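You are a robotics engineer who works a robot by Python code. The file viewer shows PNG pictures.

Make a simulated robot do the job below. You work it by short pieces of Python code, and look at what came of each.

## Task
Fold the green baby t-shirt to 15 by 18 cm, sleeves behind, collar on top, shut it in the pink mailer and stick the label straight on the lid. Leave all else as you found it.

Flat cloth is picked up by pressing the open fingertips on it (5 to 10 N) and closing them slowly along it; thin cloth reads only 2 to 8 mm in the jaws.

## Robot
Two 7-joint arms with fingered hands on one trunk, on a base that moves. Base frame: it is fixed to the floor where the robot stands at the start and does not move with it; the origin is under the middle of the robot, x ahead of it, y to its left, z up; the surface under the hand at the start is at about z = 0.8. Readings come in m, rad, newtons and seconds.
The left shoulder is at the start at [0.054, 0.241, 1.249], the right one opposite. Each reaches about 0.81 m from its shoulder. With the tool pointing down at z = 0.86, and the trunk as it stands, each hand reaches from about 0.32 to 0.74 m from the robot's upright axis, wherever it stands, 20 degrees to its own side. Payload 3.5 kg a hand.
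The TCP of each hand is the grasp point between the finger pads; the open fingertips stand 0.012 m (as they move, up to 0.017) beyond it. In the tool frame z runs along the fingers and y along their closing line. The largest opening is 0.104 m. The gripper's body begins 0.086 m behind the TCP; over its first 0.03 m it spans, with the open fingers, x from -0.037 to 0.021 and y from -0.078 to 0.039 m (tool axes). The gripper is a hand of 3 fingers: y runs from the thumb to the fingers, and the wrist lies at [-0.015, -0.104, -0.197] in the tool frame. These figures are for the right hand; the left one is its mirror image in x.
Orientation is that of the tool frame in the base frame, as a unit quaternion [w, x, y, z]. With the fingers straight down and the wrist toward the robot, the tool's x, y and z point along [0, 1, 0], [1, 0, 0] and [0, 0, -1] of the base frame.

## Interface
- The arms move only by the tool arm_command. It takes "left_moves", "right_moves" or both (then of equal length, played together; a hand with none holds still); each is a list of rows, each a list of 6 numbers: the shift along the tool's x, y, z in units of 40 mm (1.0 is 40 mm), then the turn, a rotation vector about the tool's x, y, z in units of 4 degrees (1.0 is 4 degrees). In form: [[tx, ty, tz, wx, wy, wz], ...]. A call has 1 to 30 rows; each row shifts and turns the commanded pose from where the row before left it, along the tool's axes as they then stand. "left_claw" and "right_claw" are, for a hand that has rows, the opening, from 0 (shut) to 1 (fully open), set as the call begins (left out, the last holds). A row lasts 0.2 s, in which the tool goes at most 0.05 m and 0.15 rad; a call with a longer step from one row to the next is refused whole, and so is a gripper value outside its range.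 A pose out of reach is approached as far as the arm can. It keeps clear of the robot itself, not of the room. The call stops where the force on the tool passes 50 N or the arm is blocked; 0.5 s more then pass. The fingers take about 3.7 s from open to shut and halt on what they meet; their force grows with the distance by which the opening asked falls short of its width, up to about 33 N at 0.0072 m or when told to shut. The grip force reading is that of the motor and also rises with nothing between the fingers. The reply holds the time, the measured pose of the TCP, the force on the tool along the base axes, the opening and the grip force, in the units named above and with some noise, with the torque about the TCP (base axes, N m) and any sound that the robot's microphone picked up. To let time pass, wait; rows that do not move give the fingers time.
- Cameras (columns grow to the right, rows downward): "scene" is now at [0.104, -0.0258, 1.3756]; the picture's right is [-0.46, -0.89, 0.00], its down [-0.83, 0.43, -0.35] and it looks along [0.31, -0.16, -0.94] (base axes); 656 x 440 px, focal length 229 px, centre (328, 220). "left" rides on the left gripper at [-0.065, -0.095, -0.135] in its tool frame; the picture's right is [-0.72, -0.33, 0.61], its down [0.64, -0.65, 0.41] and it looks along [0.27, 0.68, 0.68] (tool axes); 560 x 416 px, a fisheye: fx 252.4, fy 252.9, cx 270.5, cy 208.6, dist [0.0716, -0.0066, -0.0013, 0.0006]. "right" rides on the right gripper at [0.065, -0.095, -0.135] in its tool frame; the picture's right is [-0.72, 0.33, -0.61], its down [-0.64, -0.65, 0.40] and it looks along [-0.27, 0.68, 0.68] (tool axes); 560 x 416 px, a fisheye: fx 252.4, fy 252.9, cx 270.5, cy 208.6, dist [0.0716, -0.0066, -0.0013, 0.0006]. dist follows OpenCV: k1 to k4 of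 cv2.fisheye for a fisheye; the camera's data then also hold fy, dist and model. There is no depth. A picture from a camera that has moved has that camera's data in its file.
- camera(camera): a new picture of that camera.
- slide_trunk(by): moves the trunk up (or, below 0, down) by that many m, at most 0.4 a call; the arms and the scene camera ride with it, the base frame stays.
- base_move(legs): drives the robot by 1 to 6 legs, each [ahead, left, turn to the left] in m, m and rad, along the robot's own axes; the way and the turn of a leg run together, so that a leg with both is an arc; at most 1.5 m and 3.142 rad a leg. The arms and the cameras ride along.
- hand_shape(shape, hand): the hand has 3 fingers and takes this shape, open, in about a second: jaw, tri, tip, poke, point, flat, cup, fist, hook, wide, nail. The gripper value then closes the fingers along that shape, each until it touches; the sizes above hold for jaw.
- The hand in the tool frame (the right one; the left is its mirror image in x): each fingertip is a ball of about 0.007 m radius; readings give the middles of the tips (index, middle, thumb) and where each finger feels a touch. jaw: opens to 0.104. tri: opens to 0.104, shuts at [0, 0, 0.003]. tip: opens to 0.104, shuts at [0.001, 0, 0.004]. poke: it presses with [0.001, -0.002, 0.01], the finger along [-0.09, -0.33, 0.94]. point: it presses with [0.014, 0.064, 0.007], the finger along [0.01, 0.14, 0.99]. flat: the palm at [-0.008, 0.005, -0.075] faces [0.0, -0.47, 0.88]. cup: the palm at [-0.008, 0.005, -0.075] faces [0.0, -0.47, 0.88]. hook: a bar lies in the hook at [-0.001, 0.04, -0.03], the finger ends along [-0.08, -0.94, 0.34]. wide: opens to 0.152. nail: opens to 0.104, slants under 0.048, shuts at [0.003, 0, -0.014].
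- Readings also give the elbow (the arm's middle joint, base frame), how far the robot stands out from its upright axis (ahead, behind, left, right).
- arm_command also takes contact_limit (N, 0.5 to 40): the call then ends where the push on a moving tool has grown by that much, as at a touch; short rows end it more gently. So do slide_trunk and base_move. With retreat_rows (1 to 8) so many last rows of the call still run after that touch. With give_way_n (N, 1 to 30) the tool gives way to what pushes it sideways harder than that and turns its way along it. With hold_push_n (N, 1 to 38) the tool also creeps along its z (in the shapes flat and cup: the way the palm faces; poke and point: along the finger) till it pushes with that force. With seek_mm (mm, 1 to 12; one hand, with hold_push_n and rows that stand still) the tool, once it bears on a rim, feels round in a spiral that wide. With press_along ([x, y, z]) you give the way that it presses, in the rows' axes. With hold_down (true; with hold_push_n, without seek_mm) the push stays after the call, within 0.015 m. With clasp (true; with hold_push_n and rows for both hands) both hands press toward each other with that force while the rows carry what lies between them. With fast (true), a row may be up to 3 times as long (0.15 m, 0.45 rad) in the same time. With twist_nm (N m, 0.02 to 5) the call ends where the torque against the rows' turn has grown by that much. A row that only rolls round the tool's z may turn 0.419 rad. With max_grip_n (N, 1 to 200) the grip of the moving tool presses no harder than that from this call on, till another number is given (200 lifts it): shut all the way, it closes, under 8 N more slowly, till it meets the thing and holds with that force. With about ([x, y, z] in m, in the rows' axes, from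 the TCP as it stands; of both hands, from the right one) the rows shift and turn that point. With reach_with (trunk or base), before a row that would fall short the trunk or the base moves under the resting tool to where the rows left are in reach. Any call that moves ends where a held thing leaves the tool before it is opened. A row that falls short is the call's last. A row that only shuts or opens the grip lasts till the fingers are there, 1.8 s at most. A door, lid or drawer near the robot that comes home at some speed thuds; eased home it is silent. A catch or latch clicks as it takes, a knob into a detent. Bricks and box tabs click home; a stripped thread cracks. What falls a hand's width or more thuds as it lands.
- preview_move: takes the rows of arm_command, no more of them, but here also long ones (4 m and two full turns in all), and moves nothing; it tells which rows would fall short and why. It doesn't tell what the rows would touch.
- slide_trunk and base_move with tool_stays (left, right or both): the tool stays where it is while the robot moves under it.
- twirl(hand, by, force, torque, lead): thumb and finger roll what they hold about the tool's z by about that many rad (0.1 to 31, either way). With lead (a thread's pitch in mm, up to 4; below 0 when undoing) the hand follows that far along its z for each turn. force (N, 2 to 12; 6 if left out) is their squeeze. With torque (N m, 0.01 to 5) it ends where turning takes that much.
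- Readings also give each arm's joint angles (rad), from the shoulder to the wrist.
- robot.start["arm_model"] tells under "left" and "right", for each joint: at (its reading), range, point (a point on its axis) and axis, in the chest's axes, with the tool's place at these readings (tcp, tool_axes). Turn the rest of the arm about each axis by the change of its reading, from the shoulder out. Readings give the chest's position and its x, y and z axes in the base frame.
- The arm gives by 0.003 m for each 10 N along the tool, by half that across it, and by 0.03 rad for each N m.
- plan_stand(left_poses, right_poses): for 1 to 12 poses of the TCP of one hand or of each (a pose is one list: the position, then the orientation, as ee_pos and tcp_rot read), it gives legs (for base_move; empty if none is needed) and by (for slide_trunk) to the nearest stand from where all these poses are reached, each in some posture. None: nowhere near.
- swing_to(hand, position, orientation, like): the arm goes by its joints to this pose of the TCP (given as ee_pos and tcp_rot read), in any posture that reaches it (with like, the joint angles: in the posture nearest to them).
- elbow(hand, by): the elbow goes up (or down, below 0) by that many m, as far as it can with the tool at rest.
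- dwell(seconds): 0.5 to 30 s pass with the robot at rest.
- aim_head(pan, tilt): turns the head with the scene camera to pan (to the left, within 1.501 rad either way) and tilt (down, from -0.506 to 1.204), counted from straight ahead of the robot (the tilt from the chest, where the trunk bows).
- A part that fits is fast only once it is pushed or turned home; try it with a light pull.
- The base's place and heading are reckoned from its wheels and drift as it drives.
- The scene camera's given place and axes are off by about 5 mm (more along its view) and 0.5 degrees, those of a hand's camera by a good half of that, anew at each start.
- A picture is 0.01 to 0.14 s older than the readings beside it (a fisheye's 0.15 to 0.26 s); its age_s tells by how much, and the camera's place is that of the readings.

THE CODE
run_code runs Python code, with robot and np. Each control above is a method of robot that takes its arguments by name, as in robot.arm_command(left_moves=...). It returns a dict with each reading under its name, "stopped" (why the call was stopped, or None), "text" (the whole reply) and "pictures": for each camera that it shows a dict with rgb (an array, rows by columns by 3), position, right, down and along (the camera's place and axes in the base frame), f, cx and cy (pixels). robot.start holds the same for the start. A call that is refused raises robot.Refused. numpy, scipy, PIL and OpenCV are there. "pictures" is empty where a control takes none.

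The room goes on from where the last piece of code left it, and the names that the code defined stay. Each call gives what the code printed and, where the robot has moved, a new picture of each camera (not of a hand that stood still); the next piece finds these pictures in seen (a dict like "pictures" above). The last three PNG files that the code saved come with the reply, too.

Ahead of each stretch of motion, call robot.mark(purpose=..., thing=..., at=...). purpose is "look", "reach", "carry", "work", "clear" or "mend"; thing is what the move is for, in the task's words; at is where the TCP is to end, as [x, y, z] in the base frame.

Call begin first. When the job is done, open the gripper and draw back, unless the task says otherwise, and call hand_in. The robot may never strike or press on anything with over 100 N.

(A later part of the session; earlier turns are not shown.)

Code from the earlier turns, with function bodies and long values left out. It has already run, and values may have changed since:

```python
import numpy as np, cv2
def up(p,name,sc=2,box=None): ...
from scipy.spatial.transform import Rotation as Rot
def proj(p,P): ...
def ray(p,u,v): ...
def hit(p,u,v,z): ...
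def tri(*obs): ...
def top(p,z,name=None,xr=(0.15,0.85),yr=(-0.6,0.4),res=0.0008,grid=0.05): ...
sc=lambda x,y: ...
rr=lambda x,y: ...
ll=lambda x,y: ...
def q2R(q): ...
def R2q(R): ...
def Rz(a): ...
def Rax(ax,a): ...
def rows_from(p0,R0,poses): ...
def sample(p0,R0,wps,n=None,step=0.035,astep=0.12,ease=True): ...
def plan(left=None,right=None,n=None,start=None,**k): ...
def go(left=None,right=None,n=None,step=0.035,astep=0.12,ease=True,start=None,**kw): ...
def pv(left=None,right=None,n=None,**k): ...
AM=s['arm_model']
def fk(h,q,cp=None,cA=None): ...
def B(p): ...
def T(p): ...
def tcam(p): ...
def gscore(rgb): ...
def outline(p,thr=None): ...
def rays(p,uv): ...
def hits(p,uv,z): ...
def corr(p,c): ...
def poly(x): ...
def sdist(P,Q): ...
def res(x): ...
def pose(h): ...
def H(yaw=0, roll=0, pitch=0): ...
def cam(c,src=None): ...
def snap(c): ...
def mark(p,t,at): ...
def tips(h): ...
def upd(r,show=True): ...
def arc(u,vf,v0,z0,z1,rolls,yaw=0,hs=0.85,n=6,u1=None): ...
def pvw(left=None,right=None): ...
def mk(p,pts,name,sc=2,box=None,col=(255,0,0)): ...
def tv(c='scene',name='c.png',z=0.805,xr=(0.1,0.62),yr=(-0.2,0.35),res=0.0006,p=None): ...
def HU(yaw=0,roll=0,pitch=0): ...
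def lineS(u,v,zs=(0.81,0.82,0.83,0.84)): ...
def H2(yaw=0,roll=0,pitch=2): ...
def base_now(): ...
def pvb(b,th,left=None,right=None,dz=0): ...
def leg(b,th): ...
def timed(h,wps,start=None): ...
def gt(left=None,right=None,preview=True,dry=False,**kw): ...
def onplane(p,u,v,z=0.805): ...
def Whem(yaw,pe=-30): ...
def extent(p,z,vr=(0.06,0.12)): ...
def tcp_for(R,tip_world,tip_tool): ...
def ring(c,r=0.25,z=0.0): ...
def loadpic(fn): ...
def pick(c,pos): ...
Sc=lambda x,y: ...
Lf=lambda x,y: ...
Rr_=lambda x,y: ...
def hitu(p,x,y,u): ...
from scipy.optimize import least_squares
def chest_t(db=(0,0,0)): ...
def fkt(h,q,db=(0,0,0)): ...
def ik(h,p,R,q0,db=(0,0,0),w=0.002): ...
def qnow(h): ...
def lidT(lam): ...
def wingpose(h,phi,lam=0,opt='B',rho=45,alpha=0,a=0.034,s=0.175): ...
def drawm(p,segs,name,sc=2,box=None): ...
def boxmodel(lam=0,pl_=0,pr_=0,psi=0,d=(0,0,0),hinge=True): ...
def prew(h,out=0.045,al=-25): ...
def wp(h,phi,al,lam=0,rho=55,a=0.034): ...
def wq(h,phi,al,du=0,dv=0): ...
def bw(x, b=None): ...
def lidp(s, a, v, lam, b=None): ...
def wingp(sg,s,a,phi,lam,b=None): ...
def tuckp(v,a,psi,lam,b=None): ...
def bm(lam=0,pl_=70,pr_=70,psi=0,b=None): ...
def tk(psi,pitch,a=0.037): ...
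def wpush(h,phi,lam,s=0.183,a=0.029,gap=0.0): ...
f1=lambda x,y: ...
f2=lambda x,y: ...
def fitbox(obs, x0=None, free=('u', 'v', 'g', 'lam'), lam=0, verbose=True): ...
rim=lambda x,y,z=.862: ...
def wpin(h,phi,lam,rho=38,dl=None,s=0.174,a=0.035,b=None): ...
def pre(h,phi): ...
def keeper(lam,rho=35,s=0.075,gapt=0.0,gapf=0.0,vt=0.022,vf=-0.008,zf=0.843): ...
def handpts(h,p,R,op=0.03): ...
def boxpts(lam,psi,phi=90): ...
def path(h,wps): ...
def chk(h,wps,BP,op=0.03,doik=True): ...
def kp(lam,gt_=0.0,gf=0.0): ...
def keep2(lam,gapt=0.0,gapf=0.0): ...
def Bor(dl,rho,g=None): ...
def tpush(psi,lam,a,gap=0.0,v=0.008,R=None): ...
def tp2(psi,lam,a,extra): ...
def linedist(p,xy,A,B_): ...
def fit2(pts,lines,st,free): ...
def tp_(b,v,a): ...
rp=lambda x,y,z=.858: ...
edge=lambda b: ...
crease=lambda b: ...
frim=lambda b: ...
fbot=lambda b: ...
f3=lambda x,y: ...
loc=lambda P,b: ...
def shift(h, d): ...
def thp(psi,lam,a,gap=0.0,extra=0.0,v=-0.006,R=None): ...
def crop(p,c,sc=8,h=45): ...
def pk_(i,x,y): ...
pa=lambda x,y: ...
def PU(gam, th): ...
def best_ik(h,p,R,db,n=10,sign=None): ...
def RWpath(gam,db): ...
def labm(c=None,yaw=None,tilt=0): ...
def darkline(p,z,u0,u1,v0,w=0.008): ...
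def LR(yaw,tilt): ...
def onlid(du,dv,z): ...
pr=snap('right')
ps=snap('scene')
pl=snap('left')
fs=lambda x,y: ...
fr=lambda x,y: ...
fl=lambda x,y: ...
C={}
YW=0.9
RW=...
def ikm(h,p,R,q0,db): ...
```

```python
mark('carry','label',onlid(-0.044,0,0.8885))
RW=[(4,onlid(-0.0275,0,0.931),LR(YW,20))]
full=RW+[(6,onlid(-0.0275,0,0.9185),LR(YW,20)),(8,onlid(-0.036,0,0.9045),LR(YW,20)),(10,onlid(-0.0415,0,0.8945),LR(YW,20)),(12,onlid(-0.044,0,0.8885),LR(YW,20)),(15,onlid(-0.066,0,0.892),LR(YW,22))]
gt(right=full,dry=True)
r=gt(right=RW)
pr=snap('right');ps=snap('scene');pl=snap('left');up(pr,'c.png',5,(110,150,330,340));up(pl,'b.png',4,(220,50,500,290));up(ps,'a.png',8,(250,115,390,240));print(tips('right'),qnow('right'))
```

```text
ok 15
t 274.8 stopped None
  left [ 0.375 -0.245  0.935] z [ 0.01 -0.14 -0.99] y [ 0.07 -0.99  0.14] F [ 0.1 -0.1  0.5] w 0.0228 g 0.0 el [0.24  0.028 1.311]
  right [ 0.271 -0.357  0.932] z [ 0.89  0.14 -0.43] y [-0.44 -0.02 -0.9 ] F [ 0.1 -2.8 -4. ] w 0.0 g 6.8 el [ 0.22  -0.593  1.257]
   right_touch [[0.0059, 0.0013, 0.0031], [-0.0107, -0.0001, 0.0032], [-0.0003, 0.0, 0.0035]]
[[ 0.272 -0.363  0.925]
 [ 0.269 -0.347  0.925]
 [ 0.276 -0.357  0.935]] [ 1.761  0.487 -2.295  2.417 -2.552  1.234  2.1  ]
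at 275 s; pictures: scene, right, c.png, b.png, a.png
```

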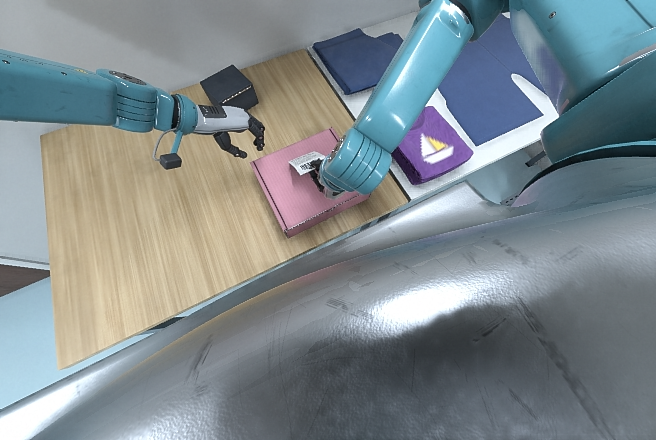

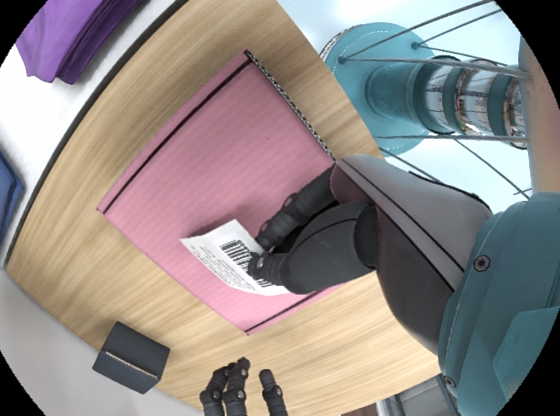

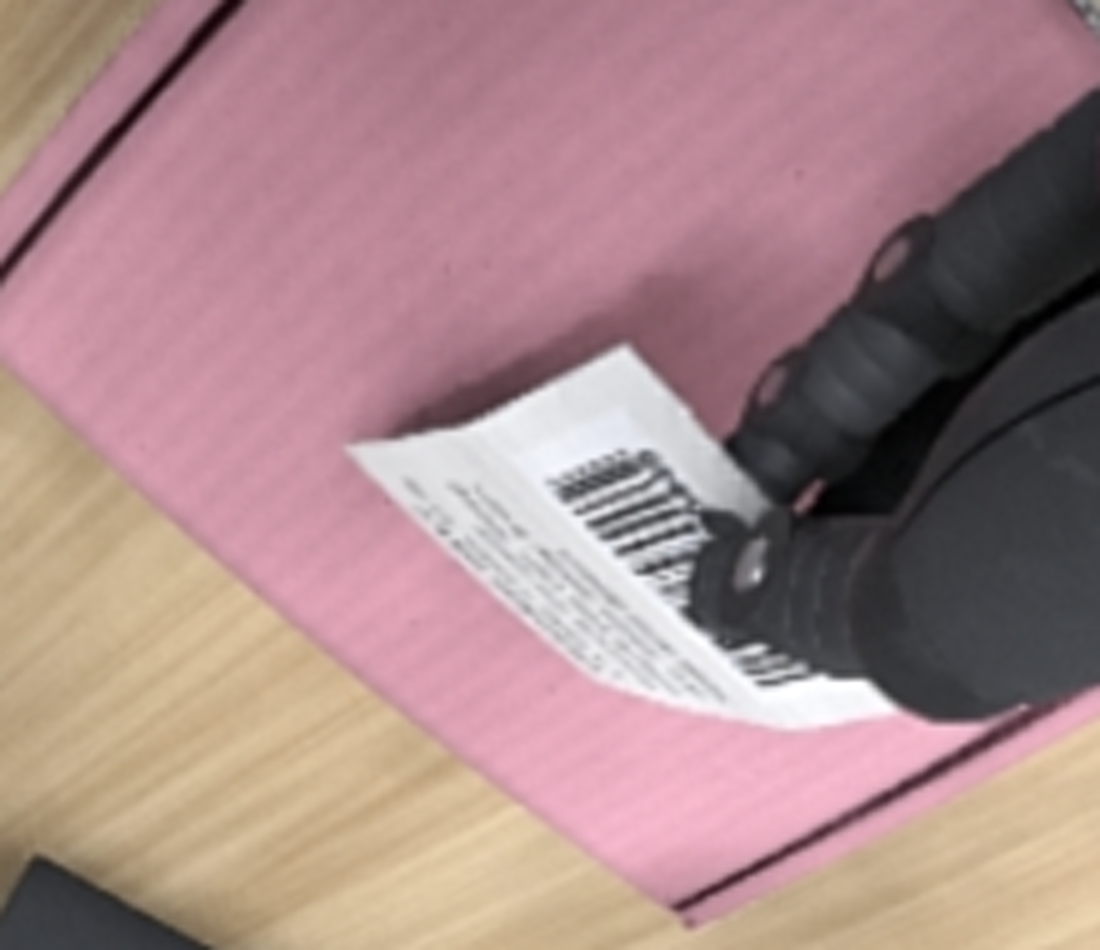

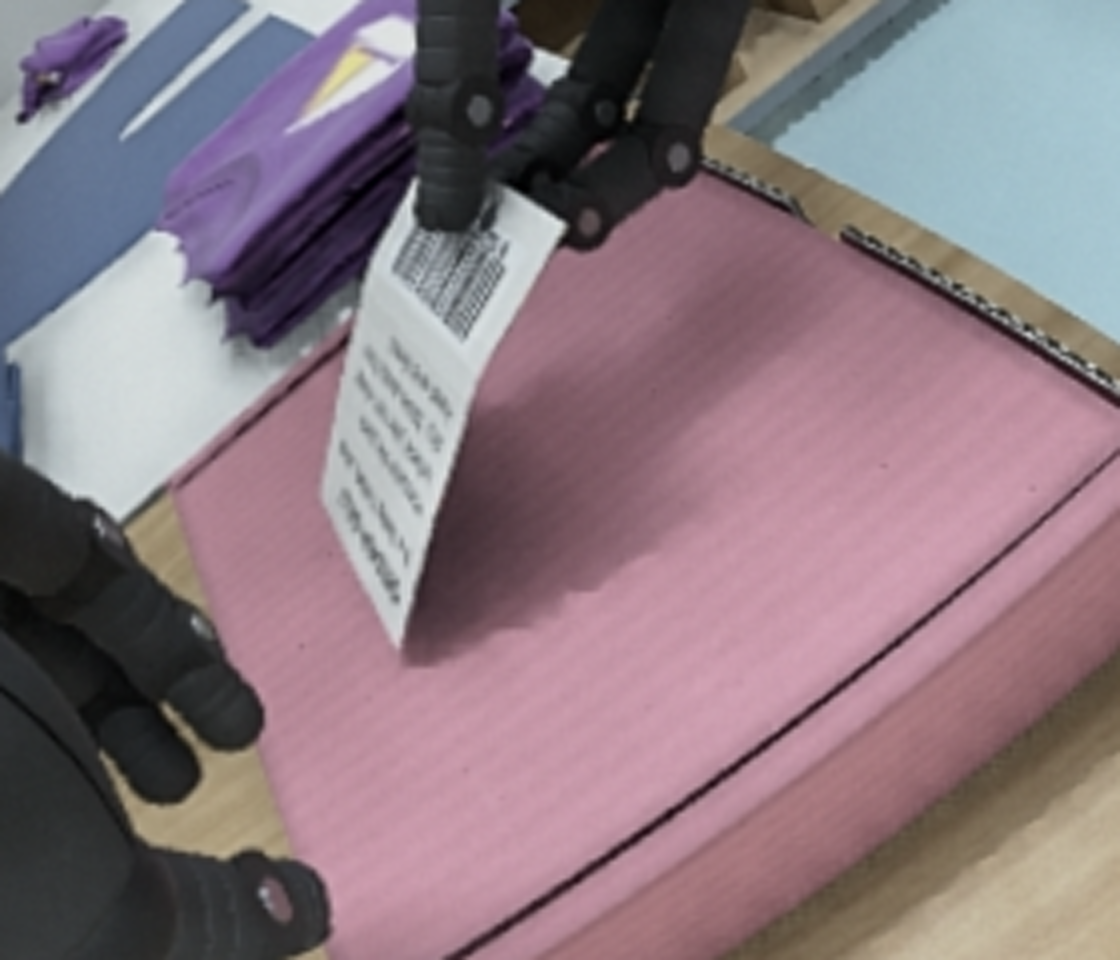

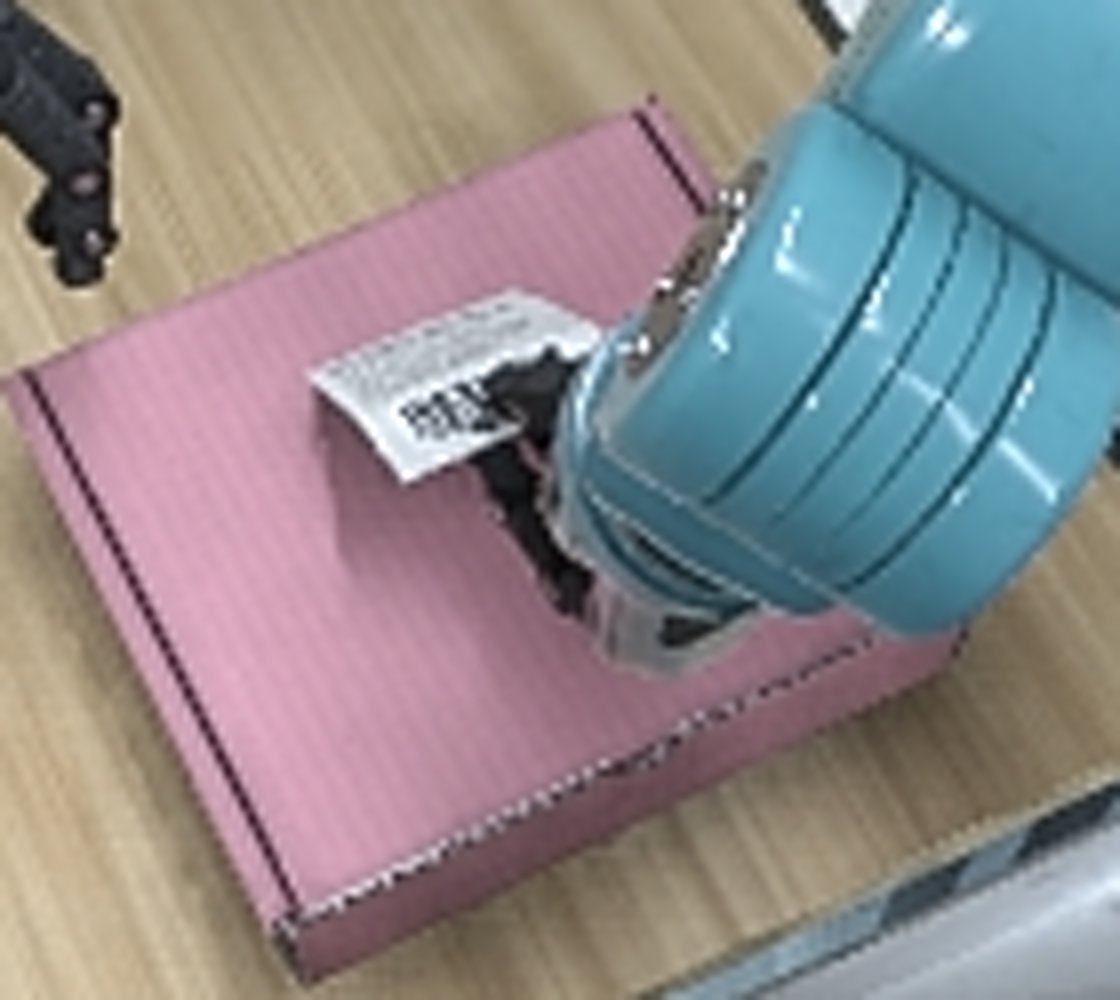

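```python
fs=lambda x,y:(ps,250+(x+.5)/8-.5,115+(y+.5)/8-.5); fr=lambda x,y:(pr,110+(x+.5)/5-.5,150+(y+.5)/5-.5); fl=lambda x,y:(pl,220+(x+.5)/4-.5,50+(y+.5)/4-.5)
for nm,ob in dict(FL=[fs(306,376),fl(400,650),fr(592,682)],FR=[fs(513,287),fr(346,446),fl(321,493)],NL=[fs(403,485),fl(567,226)]).items():
    C[nm],e=tri(*ob);print(nm,C[nm],e)
for a,b_ in(('FL','FR'),('NL','FL')):
    d=C[b_]-C[a];print(a,b_,round(np.linalg.norm(d),4),np.degrees(np.arctan2(d[1],d[0])).round(1),d[2].round(4))
for nm,A,B_ in(('scene',fs(306,376),fs(513,287)),('left',fl(400,650),fl(321,493)),('right',fr(592,682),fr(346,446))):
    a,b_=hit(*A,0.869),hit(*B_,0.869);d=b_-a;print(nm,a,b_,np.linalg.norm(d).round(4),np.degrees(np.arctan2(d[1],d[0])).round(1))
```

```text
FL [ 0.352 -0.318  0.871] [0.5, 1.0, 1.2]
FR [ 0.352 -0.393  0.871] [0.6, 1.1, 0.6]
NL [ 0.261 -0.321  0.935] [0.1, 0.4]
FL FR 0.0745 -90.2 -0.0001
NL FL 0.1111 1.6 -0.0639
scene [ 0.353 -0.32   0.869] [ 0.354 -0.395  0.869] 0.0754 -89.2
left [ 0.352 -0.319  0.869] [ 0.352 -0.395  0.869] 0.0754 -89.9
right [ 0.355 -0.316  0.869] [ 0.353 -0.391  0.869] 0.0754 -91.8
at 275 s; pictures: none, as the robot has not moved
```

```python
YW=1.3
RW=[(3,onlid(-0.0265,0,0.9198),LR(YW,20)),(6,onlid(-0.036,0,0.9045),LR(YW,20)),(8,onlid(-0.040,0,0.8945),LR(YW,20)),(10,onlid(-0.0425,0,0.8878),LR(YW,20))]
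r=gt(right=RW)
pr=snap('right');ps=snap('scene');pl=snap('left');up(pr,'c.png',5,(110,150,330,340));up(pl,'b.png',4,(220,50,500,290));tv('scene','a.png',0.86,(0.16,0.45),(-0.52,-0.20),0.0003,p=ps);print(tips('right'),qnow('right'))
```

```text
t 277.2 stopped None
  left [ 0.375 -0.245  0.935] z [ 0.01 -0.14 -0.99] y [ 0.07 -0.99  0.14] F [0.  0.  0.8] w 0.0228 g 0.0 el [0.24  0.028 1.311]
  right [ 0.255 -0.357  0.887] z [ 0.89  0.14 -0.43] y [-0.44 -0.02 -0.9 ] F [-0.1 -3.  -3.6] w 0.0 g 6.8 el [ 0.21  -0.603  1.194]
   right_touch [[0.0063, 0.0009, 0.0028], [-0.0108, -0.0003, 0.002], [0.0001, -0.0001, 0.0038]]
[[ 0.257 -0.363  0.881]
 [ 0.254 -0.346  0.881]
 [ 0.261 -0.357  0.891]] [ 1.52   0.525 -2.251  2.354 -2.716  1.312  2.044]
at 277 s; pictures: scene, right, c.png, b.png, a.png
```

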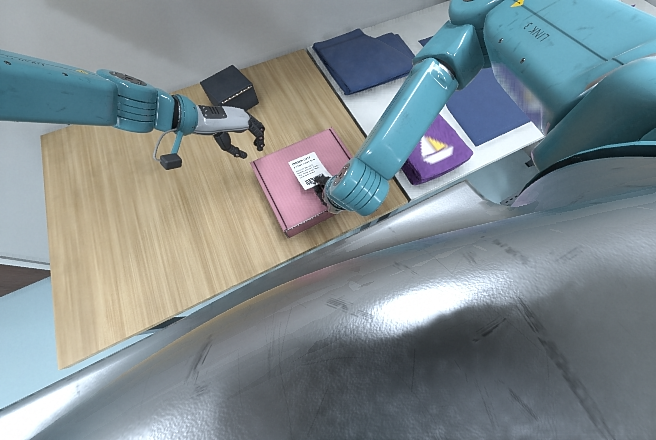

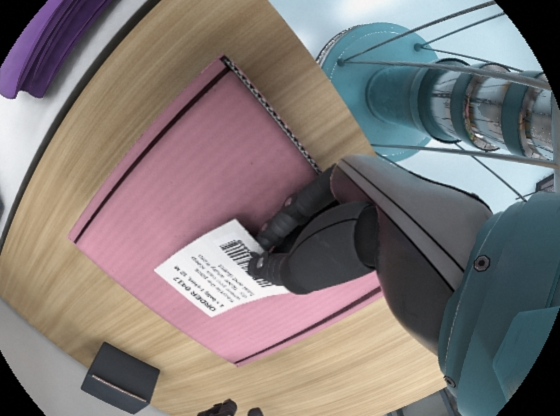

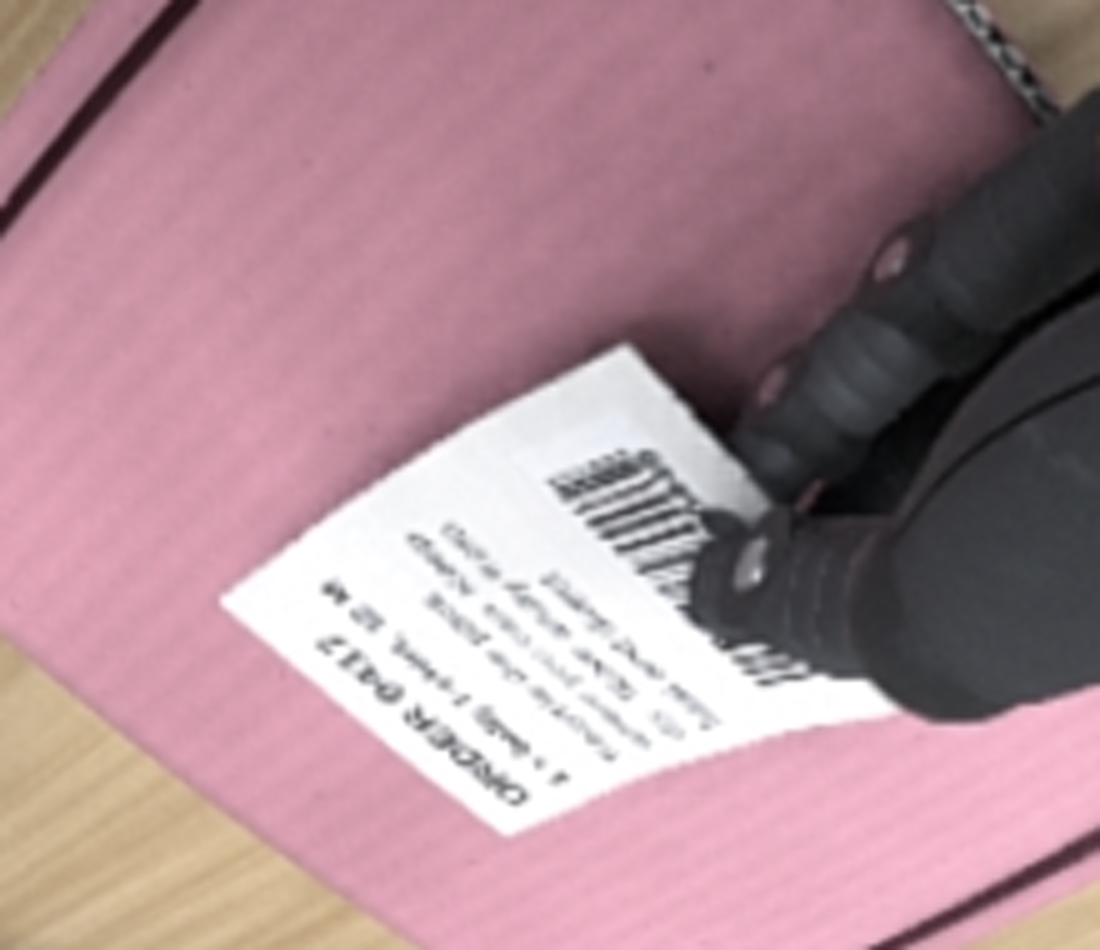

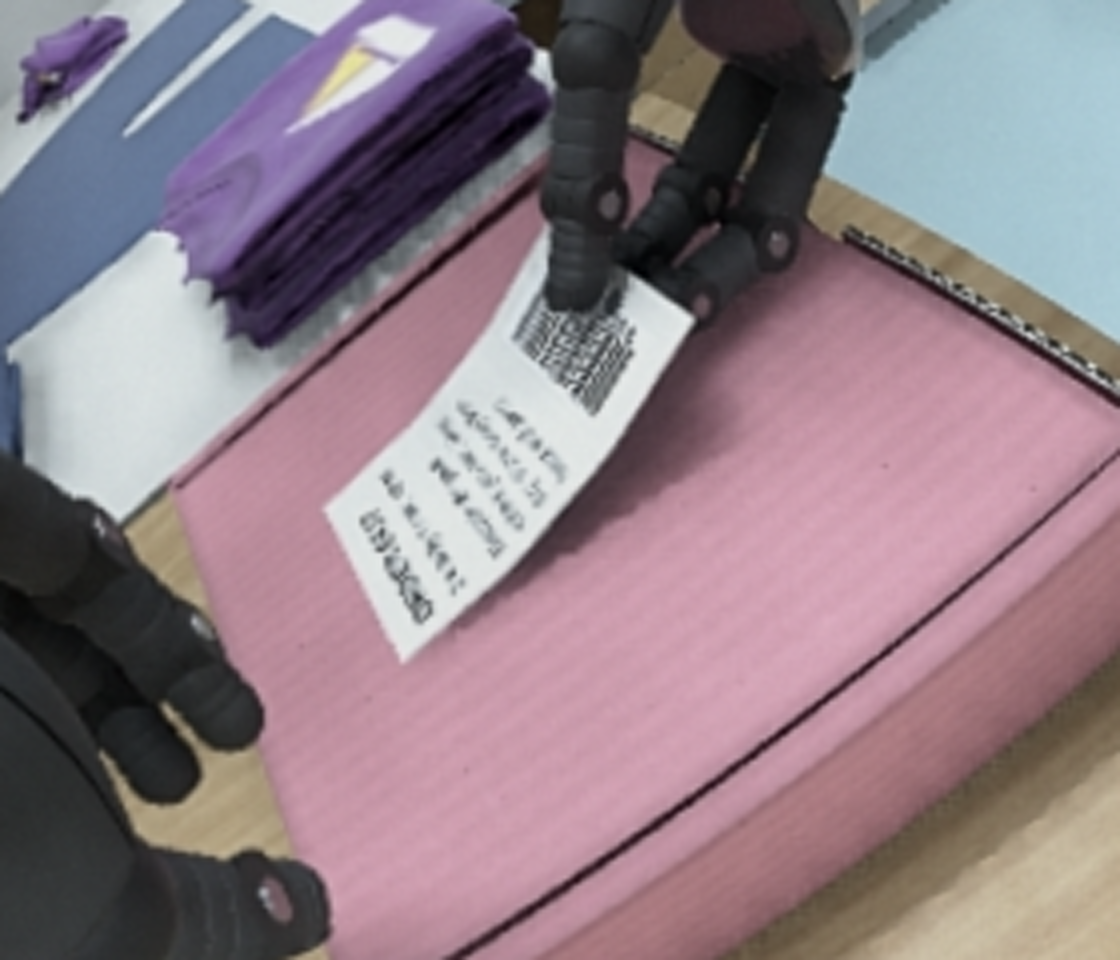

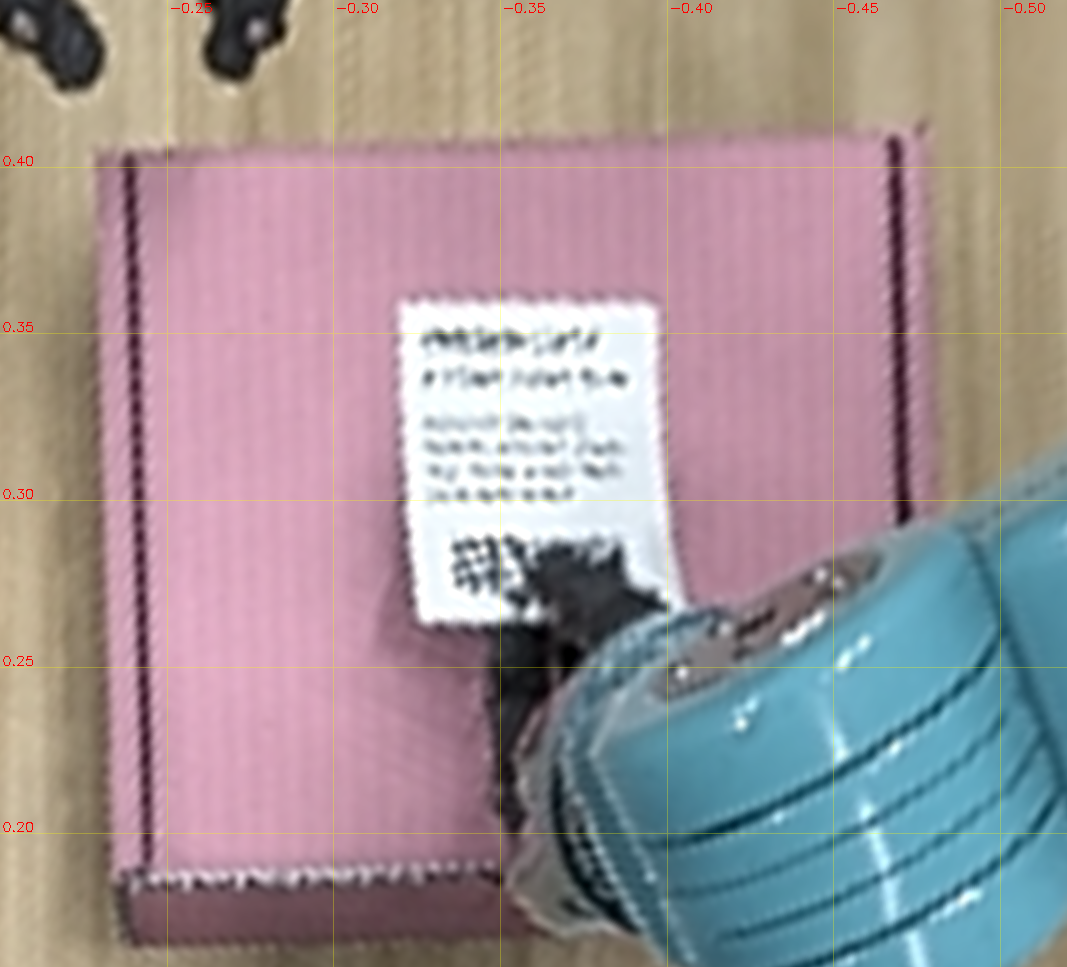

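```python
def edgefit(p,z,A,B_,chan='sat',w=0.007,n=40):
    A=np.array(A,float);B_=np.array(B_,float);t=(B_-A)/np.linalg.norm(B_-A);nr=np.array([-t[1],t[0]]);os_=np.linspace(-w,w,71);out=[]
    im=p['rgb'].astype(np.float32); g_={'sat':im[...,1],'pink':im[...,2]-im[...,1]}[chan]; g_=cv2.GaussianBlur(g_,(0,0),0.6)
    ss=np.linspace(0,1,n)
    for s_ in ss:
        c=A+(B_-A)*s_;P=np.c_[c+os_[:,None]*nr,np.full(len(os_),z)];uv=proj(p,P).astype(np.float32)
        I=cv2.remap(g_,uv[None,:,0],uv[None,:,1],cv2.INTER_CUBIC)[0];d=np.abs(np.gradient(cv2.GaussianBlur(I[None],(0,0),3)[0]));wt=np.maximum(d-0.6*d.max(),0)
        out.append((wt*os_).sum()/wt.sum())
    c=np.polyfit(ss*np.linalg.norm(B_-A),out,1);mid=(A+B_)/2+nr*np.mean(out)
    return round(np.degrees(np.arctan2(t[1],t[0])+np.arctan(c[0])),2),mid.round(4),round(np.std(np.polyval(c,ss*np.linalg.norm(B_-A))-out),5)
for nm,p in(('scene',ps),('left',pl),('right',pr)):
    print(nm,'label far',edgefit(p,0.862,(0.357,-0.388),(0.357,-0.325),w=0.006),'box back',edgefit(p,0.86,(0.4105,-0.455),(0.406,-0.27 if nm!='left' else -0.36),'pink'))
    print('    label left',edgefit(p,0.862,(0.325,-0.320),(0.353,-0.319),w=0.005),'right',edgefit(p,0.862,(0.325,-0.396),(0.353,-0.395),w=0.005))
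```

```text
scene label far (89.76, array([ 0.358, -0.356]), 0.00023) box back (91.55, array([ 0.408, -0.362]), 0.00024)
    label left (1.13, array([ 0.339, -0.32 ]), 0.00018) right (0.7, array([ 0.339, -0.397]), 0.00013)
left label far (90.39, array([ 0.355, -0.356]), 0.00013) box back (92.15, array([ 0.407, -0.408]), 0.00059)
    label left (4.35, array([ 0.339, -0.323]), 0.00011) right (2.82, array([ 0.339, -0.399]), 0.00115)
right label far (89.51, array([ 0.357, -0.356]), 0.00013) box back (91.46, array([ 0.407, -0.362]), 0.00011)
    label left (-4.9, array([ 0.339, -0.318]), 0.00234) right (-0.44, array([ 0.339, -0.393]), 8e-05)
at 277 s; pictures: none, as the robot has not moved
```

```python
HP=H(-88.5,0,0)
def lab(du,dv,z): return onlid(du+0.001,dv,z)
mark('work','label',lab(0.041,0,0.872))
LW=[(5,lab(0.048,0.02,0.905),HP),(8,lab(0.041,0.0,0.884),HP)]
print(qnow('left'))
r=pvw(left=[(a,b_) for k,a,b_ in LW]+[(lab(0.041,0,0.871),HP),(lab(-0.05,0.01,0.871),HP),(lab(-0.05,-0.01,0.871),HP),(lab(0.045,-0.01,0.871),HP)])
r=gt(left=LW,right=[(4,onlid(-0.0425,-0.0006,0.8878),LR(YW+1.1,20))])
r=gt(left=[(5,lab(0.041,0,0.866),HP)],contact_limit=7)
pr=snap('right');ps=snap('scene');up(pr,'c.png',5,(110,170,330,360));print(tips('left'),qnow('left'))
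print('label far',edgefit(pr,0.862,(0.357,-0.394),(0.357,-0.32),w=0.006))
```

```text
[ 1.946  0.112 -2.559  1.44   0.497  0.407  1.234]
every row is in reach
left fingertips at the last pose, as now bent (base frame): [[0.271, -0.435, 0.867], [0.288, -0.437, 0.867], [0.282, -0.397, 0.868]]
t 279.6 stopped None
  left [ 0.339 -0.356  0.884] z [-0.  0. -1.] y [ 0.02 -1.   -0.  ] F [-0.3  0.   0.4] w 0.0228 g 0.1 el [ 0.233 -0.076  1.264]
  right [ 0.256 -0.358  0.888] z [ 0.88  0.17 -0.44] y [-0.44 -0.03 -0.9 ] F [-0.1 -3.1 -4. ] w 0.0 g 7.1 el [ 0.202 -0.615  1.187]
   right_touch [[0.0063, 0.0022, 0.003], [-0.0109, -0.0002, 0.0034], [0.0002, 0.0009, 0.0041]]
t 281.2 stopped stopped in row 5 (left hand): the force on the tool changed by as much as was asked; the commanded pose now lies on the row's line, as far along as the tool got
  left [ 0.34  -0.355  0.872] z [ 0.    0.01 -1.  ] y [ 0.03 -1.   -0.01] F [-0.4  0.1  1.4] w 0.0236 g 0.0 el [ 0.235 -0.07   1.248]
  right [ 0.256 -0.358  0.888] z [ 0.88  0.17 -0.44] y [-0.44 -0.03 -0.9 ] F [ 0.2 -3.4 -4. ] w 0.0 g 6.6 el [ 0.202 -0.615  1.187]
   left_touch [None, None, [-0.0037, -0.0229, 0.0125]]
   right_touch [[0.0064, 0.0019, 0.0028], [-0.011, 0.0008, 0.0041], [-0.0001, 0.0006, 0.0027]]
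   stopped in row 5 (left hand) the force on the tool changed by as much as was asked; the commanded pose now lies on the row's line, as far along as the tool got
[[ 0.334 -0.375  0.868]
 [ 0.352 -0.373  0.868]
 [ 0.34  -0.335  0.869]] [ 1.73  -0.208 -2.442  1.147 -0.188  0.342  1.969]
label far (87.95, array([ 0.356, -0.357]), 0.00232)
at 281 s; pictures: scene, left, c.png
```

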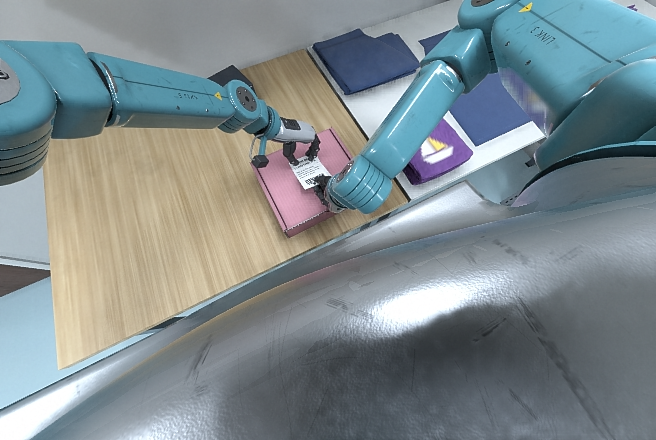

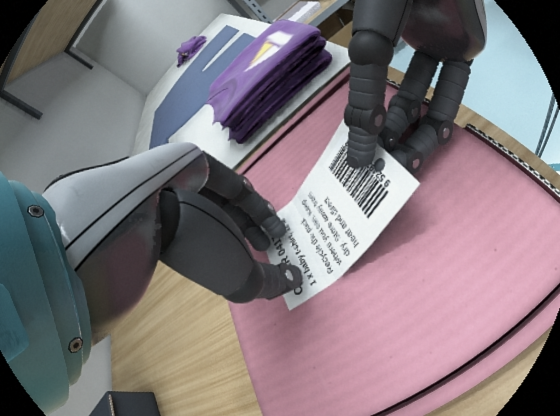

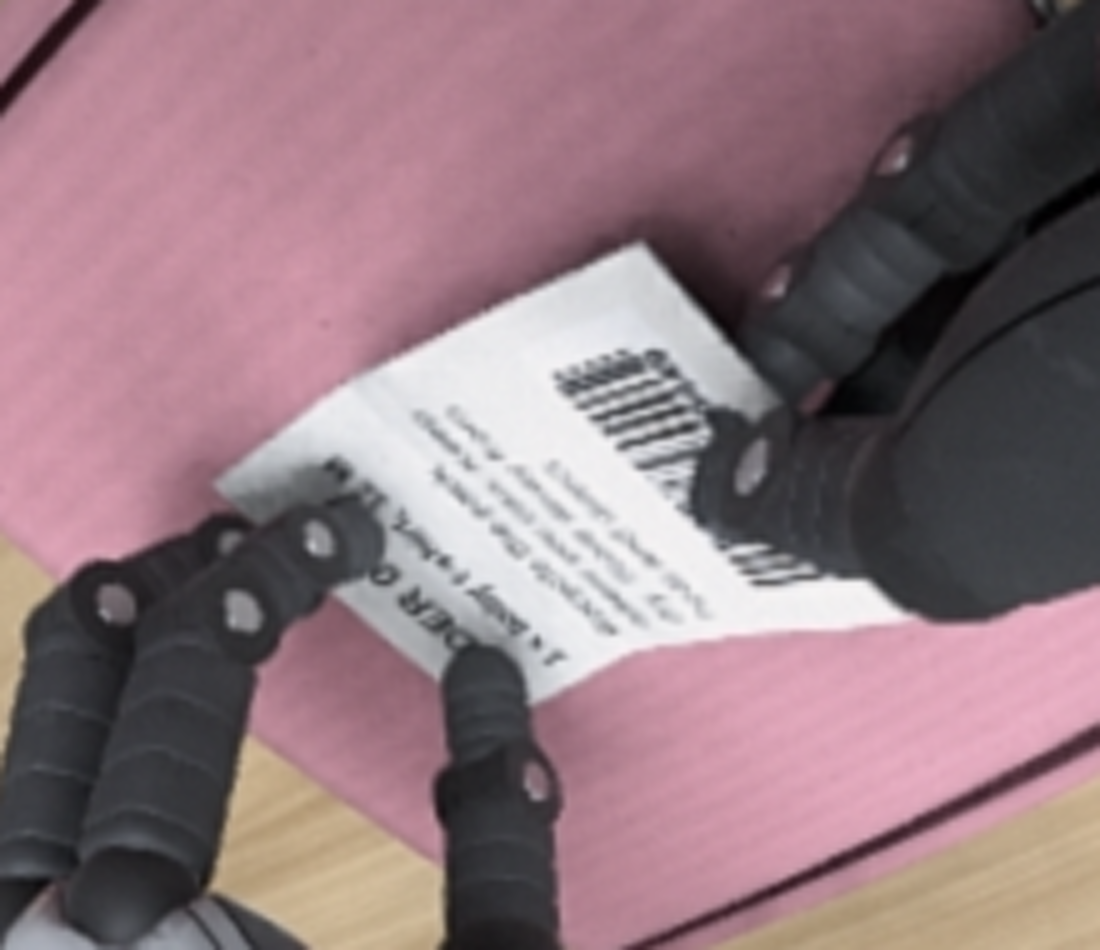

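```python
HP=H(-88.5,0,-2.3)
mark('clear','label',onlid(-0.075,0,0.892))
r=gt(left=[(2,lab(0.041,0,0.8695),HP)],right=[(2,onlid(-0.0415,-0.0006,0.8905),LR(YW+1.1,22))],right_claw=0.125)
r=gt(right=[(2,onlid(-0.055,-0.001,0.8915),LR(YW+1.1,23)),(5,onlid(-0.078,-0.012,0.893),LR(YW+3,25))])
pr=snap('right');pl=snap('left');up(pr,'c.png',5,(110,170,330,360));up(pl,'b.png',4,(230,90,490,330));print(tips('left'),qnow('right'))
```

```text
t 282.1 stopped None
  left [ 0.339 -0.357  0.872] z [-0.    0.03 -1.  ] y [ 0.03 -1.   -0.03] F [-0.3  0.1  6.8] w 0.0237 g 0.2 el [ 0.233 -0.077  1.25 ]
  right [ 0.257 -0.358  0.891] z [ 0.87  0.17 -0.46] y [-0.46 -0.03 -0.89] F [ 0.8 -2.6 -4.2] w 0.0067 g 0.0 el [ 0.203 -0.616  1.194]
   left_touch [[-0.0089, 0.0174, 0.0124], [0.014, 0.0163, 0.0109], None]
   right_touch [[0.0058, 0.0053, 0.0027], None, None]
t 283.9 stopped None
  left [ 0.338 -0.357  0.872] z [-0.    0.02 -1.  ] y [ 0.03 -1.   -0.02] F [-2.4 -0.5  7.7] w 0.0237 g 0.0 el [ 0.233 -0.077  1.25 ]
  right [ 0.22  -0.371  0.893] z [ 0.84  0.19 -0.51] y [-0.51 -0.05 -0.86] F [ 0.5 -2.9 -3.5] w 0.0145 g 0.0 el [ 0.192 -0.633  1.193]
   left_touch [[-0.0091, 0.0217, 0.0117], None, None]
[[ 0.332 -0.378  0.868]
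 [ 0.349 -0.377  0.869]
 [ 0.337 -0.337  0.869]] [ 1.506  0.641 -2.229  2.47  -2.672  1.299  1.929]
at 284 s; pictures: scene, right, c.png, b.png
```

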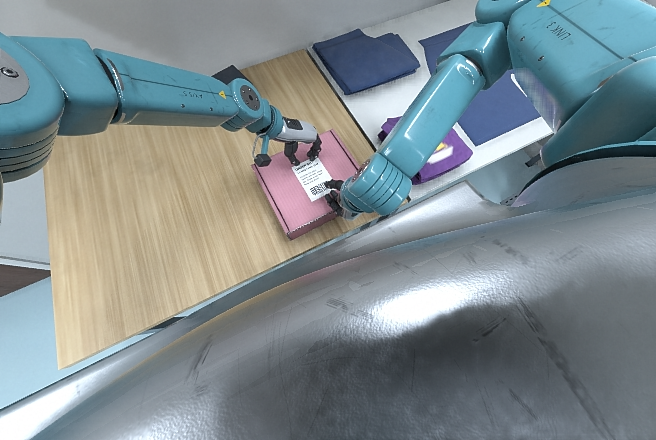

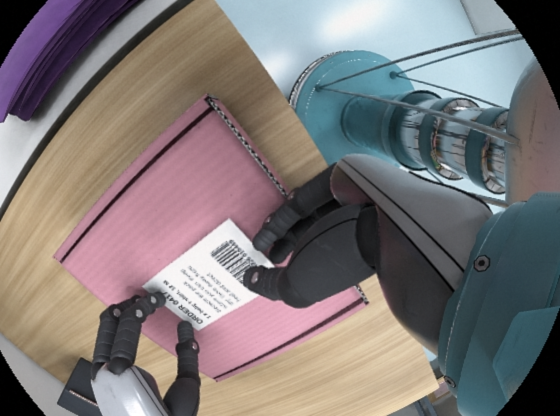

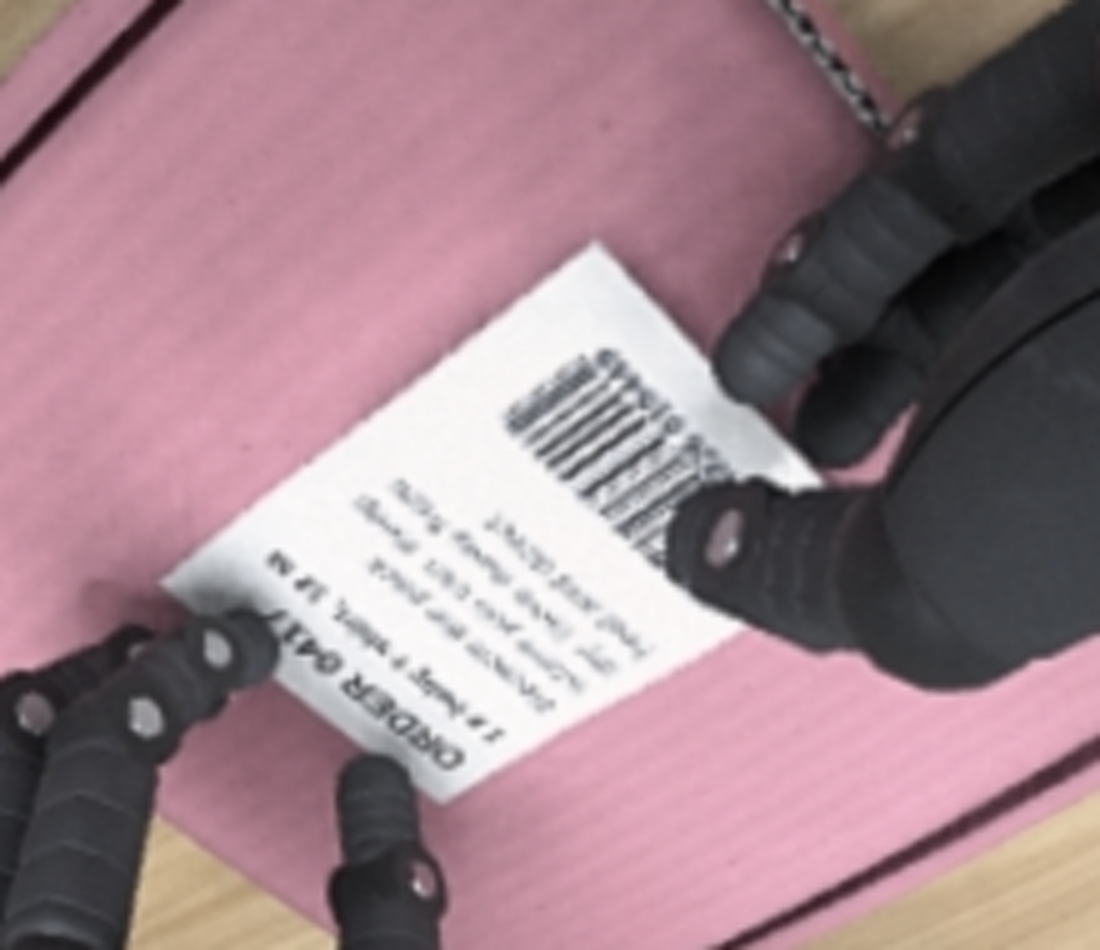

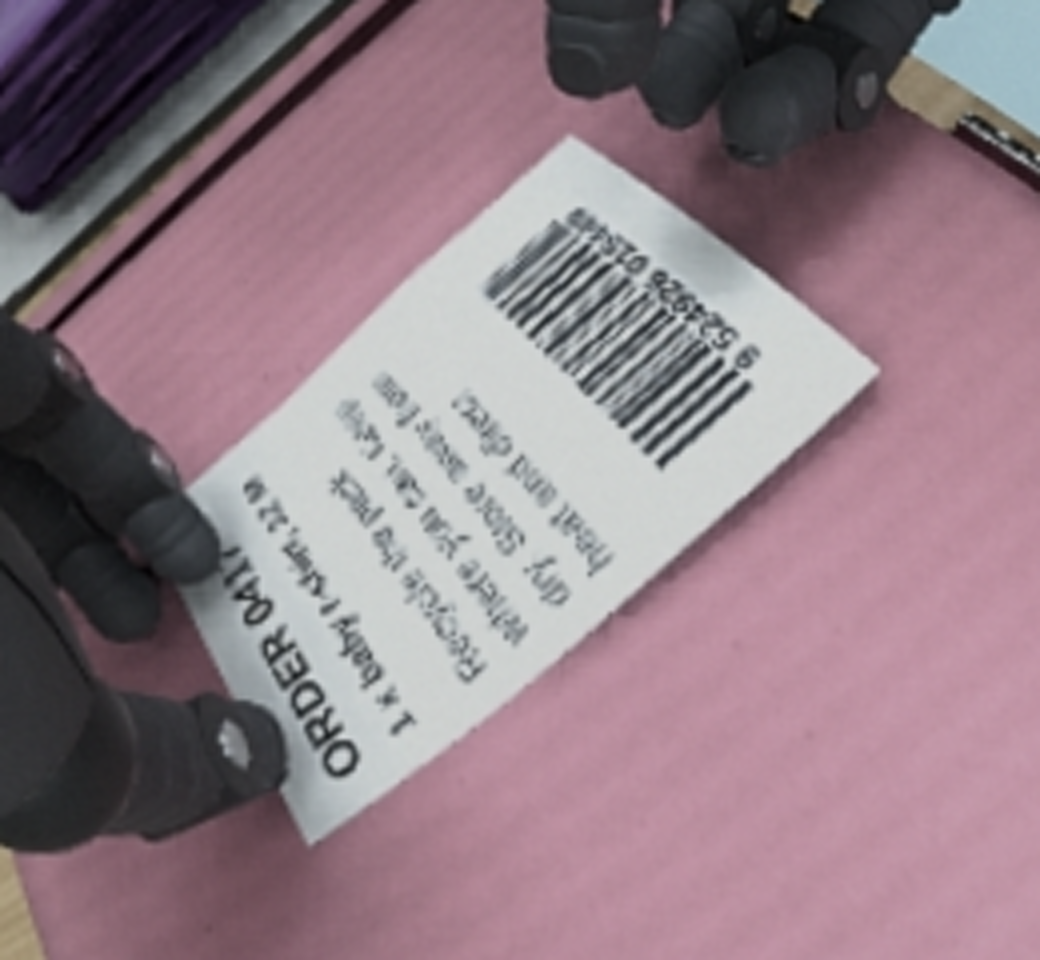

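```python
ps=snap('scene')
tv('scene','a.png',0.86,(0.16,0.45),(-0.52,-0.20),0.0003,p=ps);tv('right','c.png',0.86,(0.16,0.45),(-0.52,-0.20),0.0003,p=pr)
fr=lambda x,y:(pr,110+(x+.5)/5-.5,170+(y+.5)/5-.5); fl=lambda x,y:(pl,230+(x+.5)/4-.5,90+(y+.5)/4-.5)
print('FL',tri(fr(446,803),fl(311,846)),'NR',tri(fr(597,240),fl(571,135)),'FR',hit(*fr(160,583),0.861),'NL',hit(*fl(881,370),0.868))
```

```text
FL (array([ 0.334, -0.322,  0.865]), [0.4, 0.7]) NR (array([ 0.228, -0.401,  0.866]), [1.1, 1.1]) FR [ 0.343 -0.394  0.861] NL [ 0.224 -0.326  0.868]
at 284 s; pictures: a.png, c.png
```

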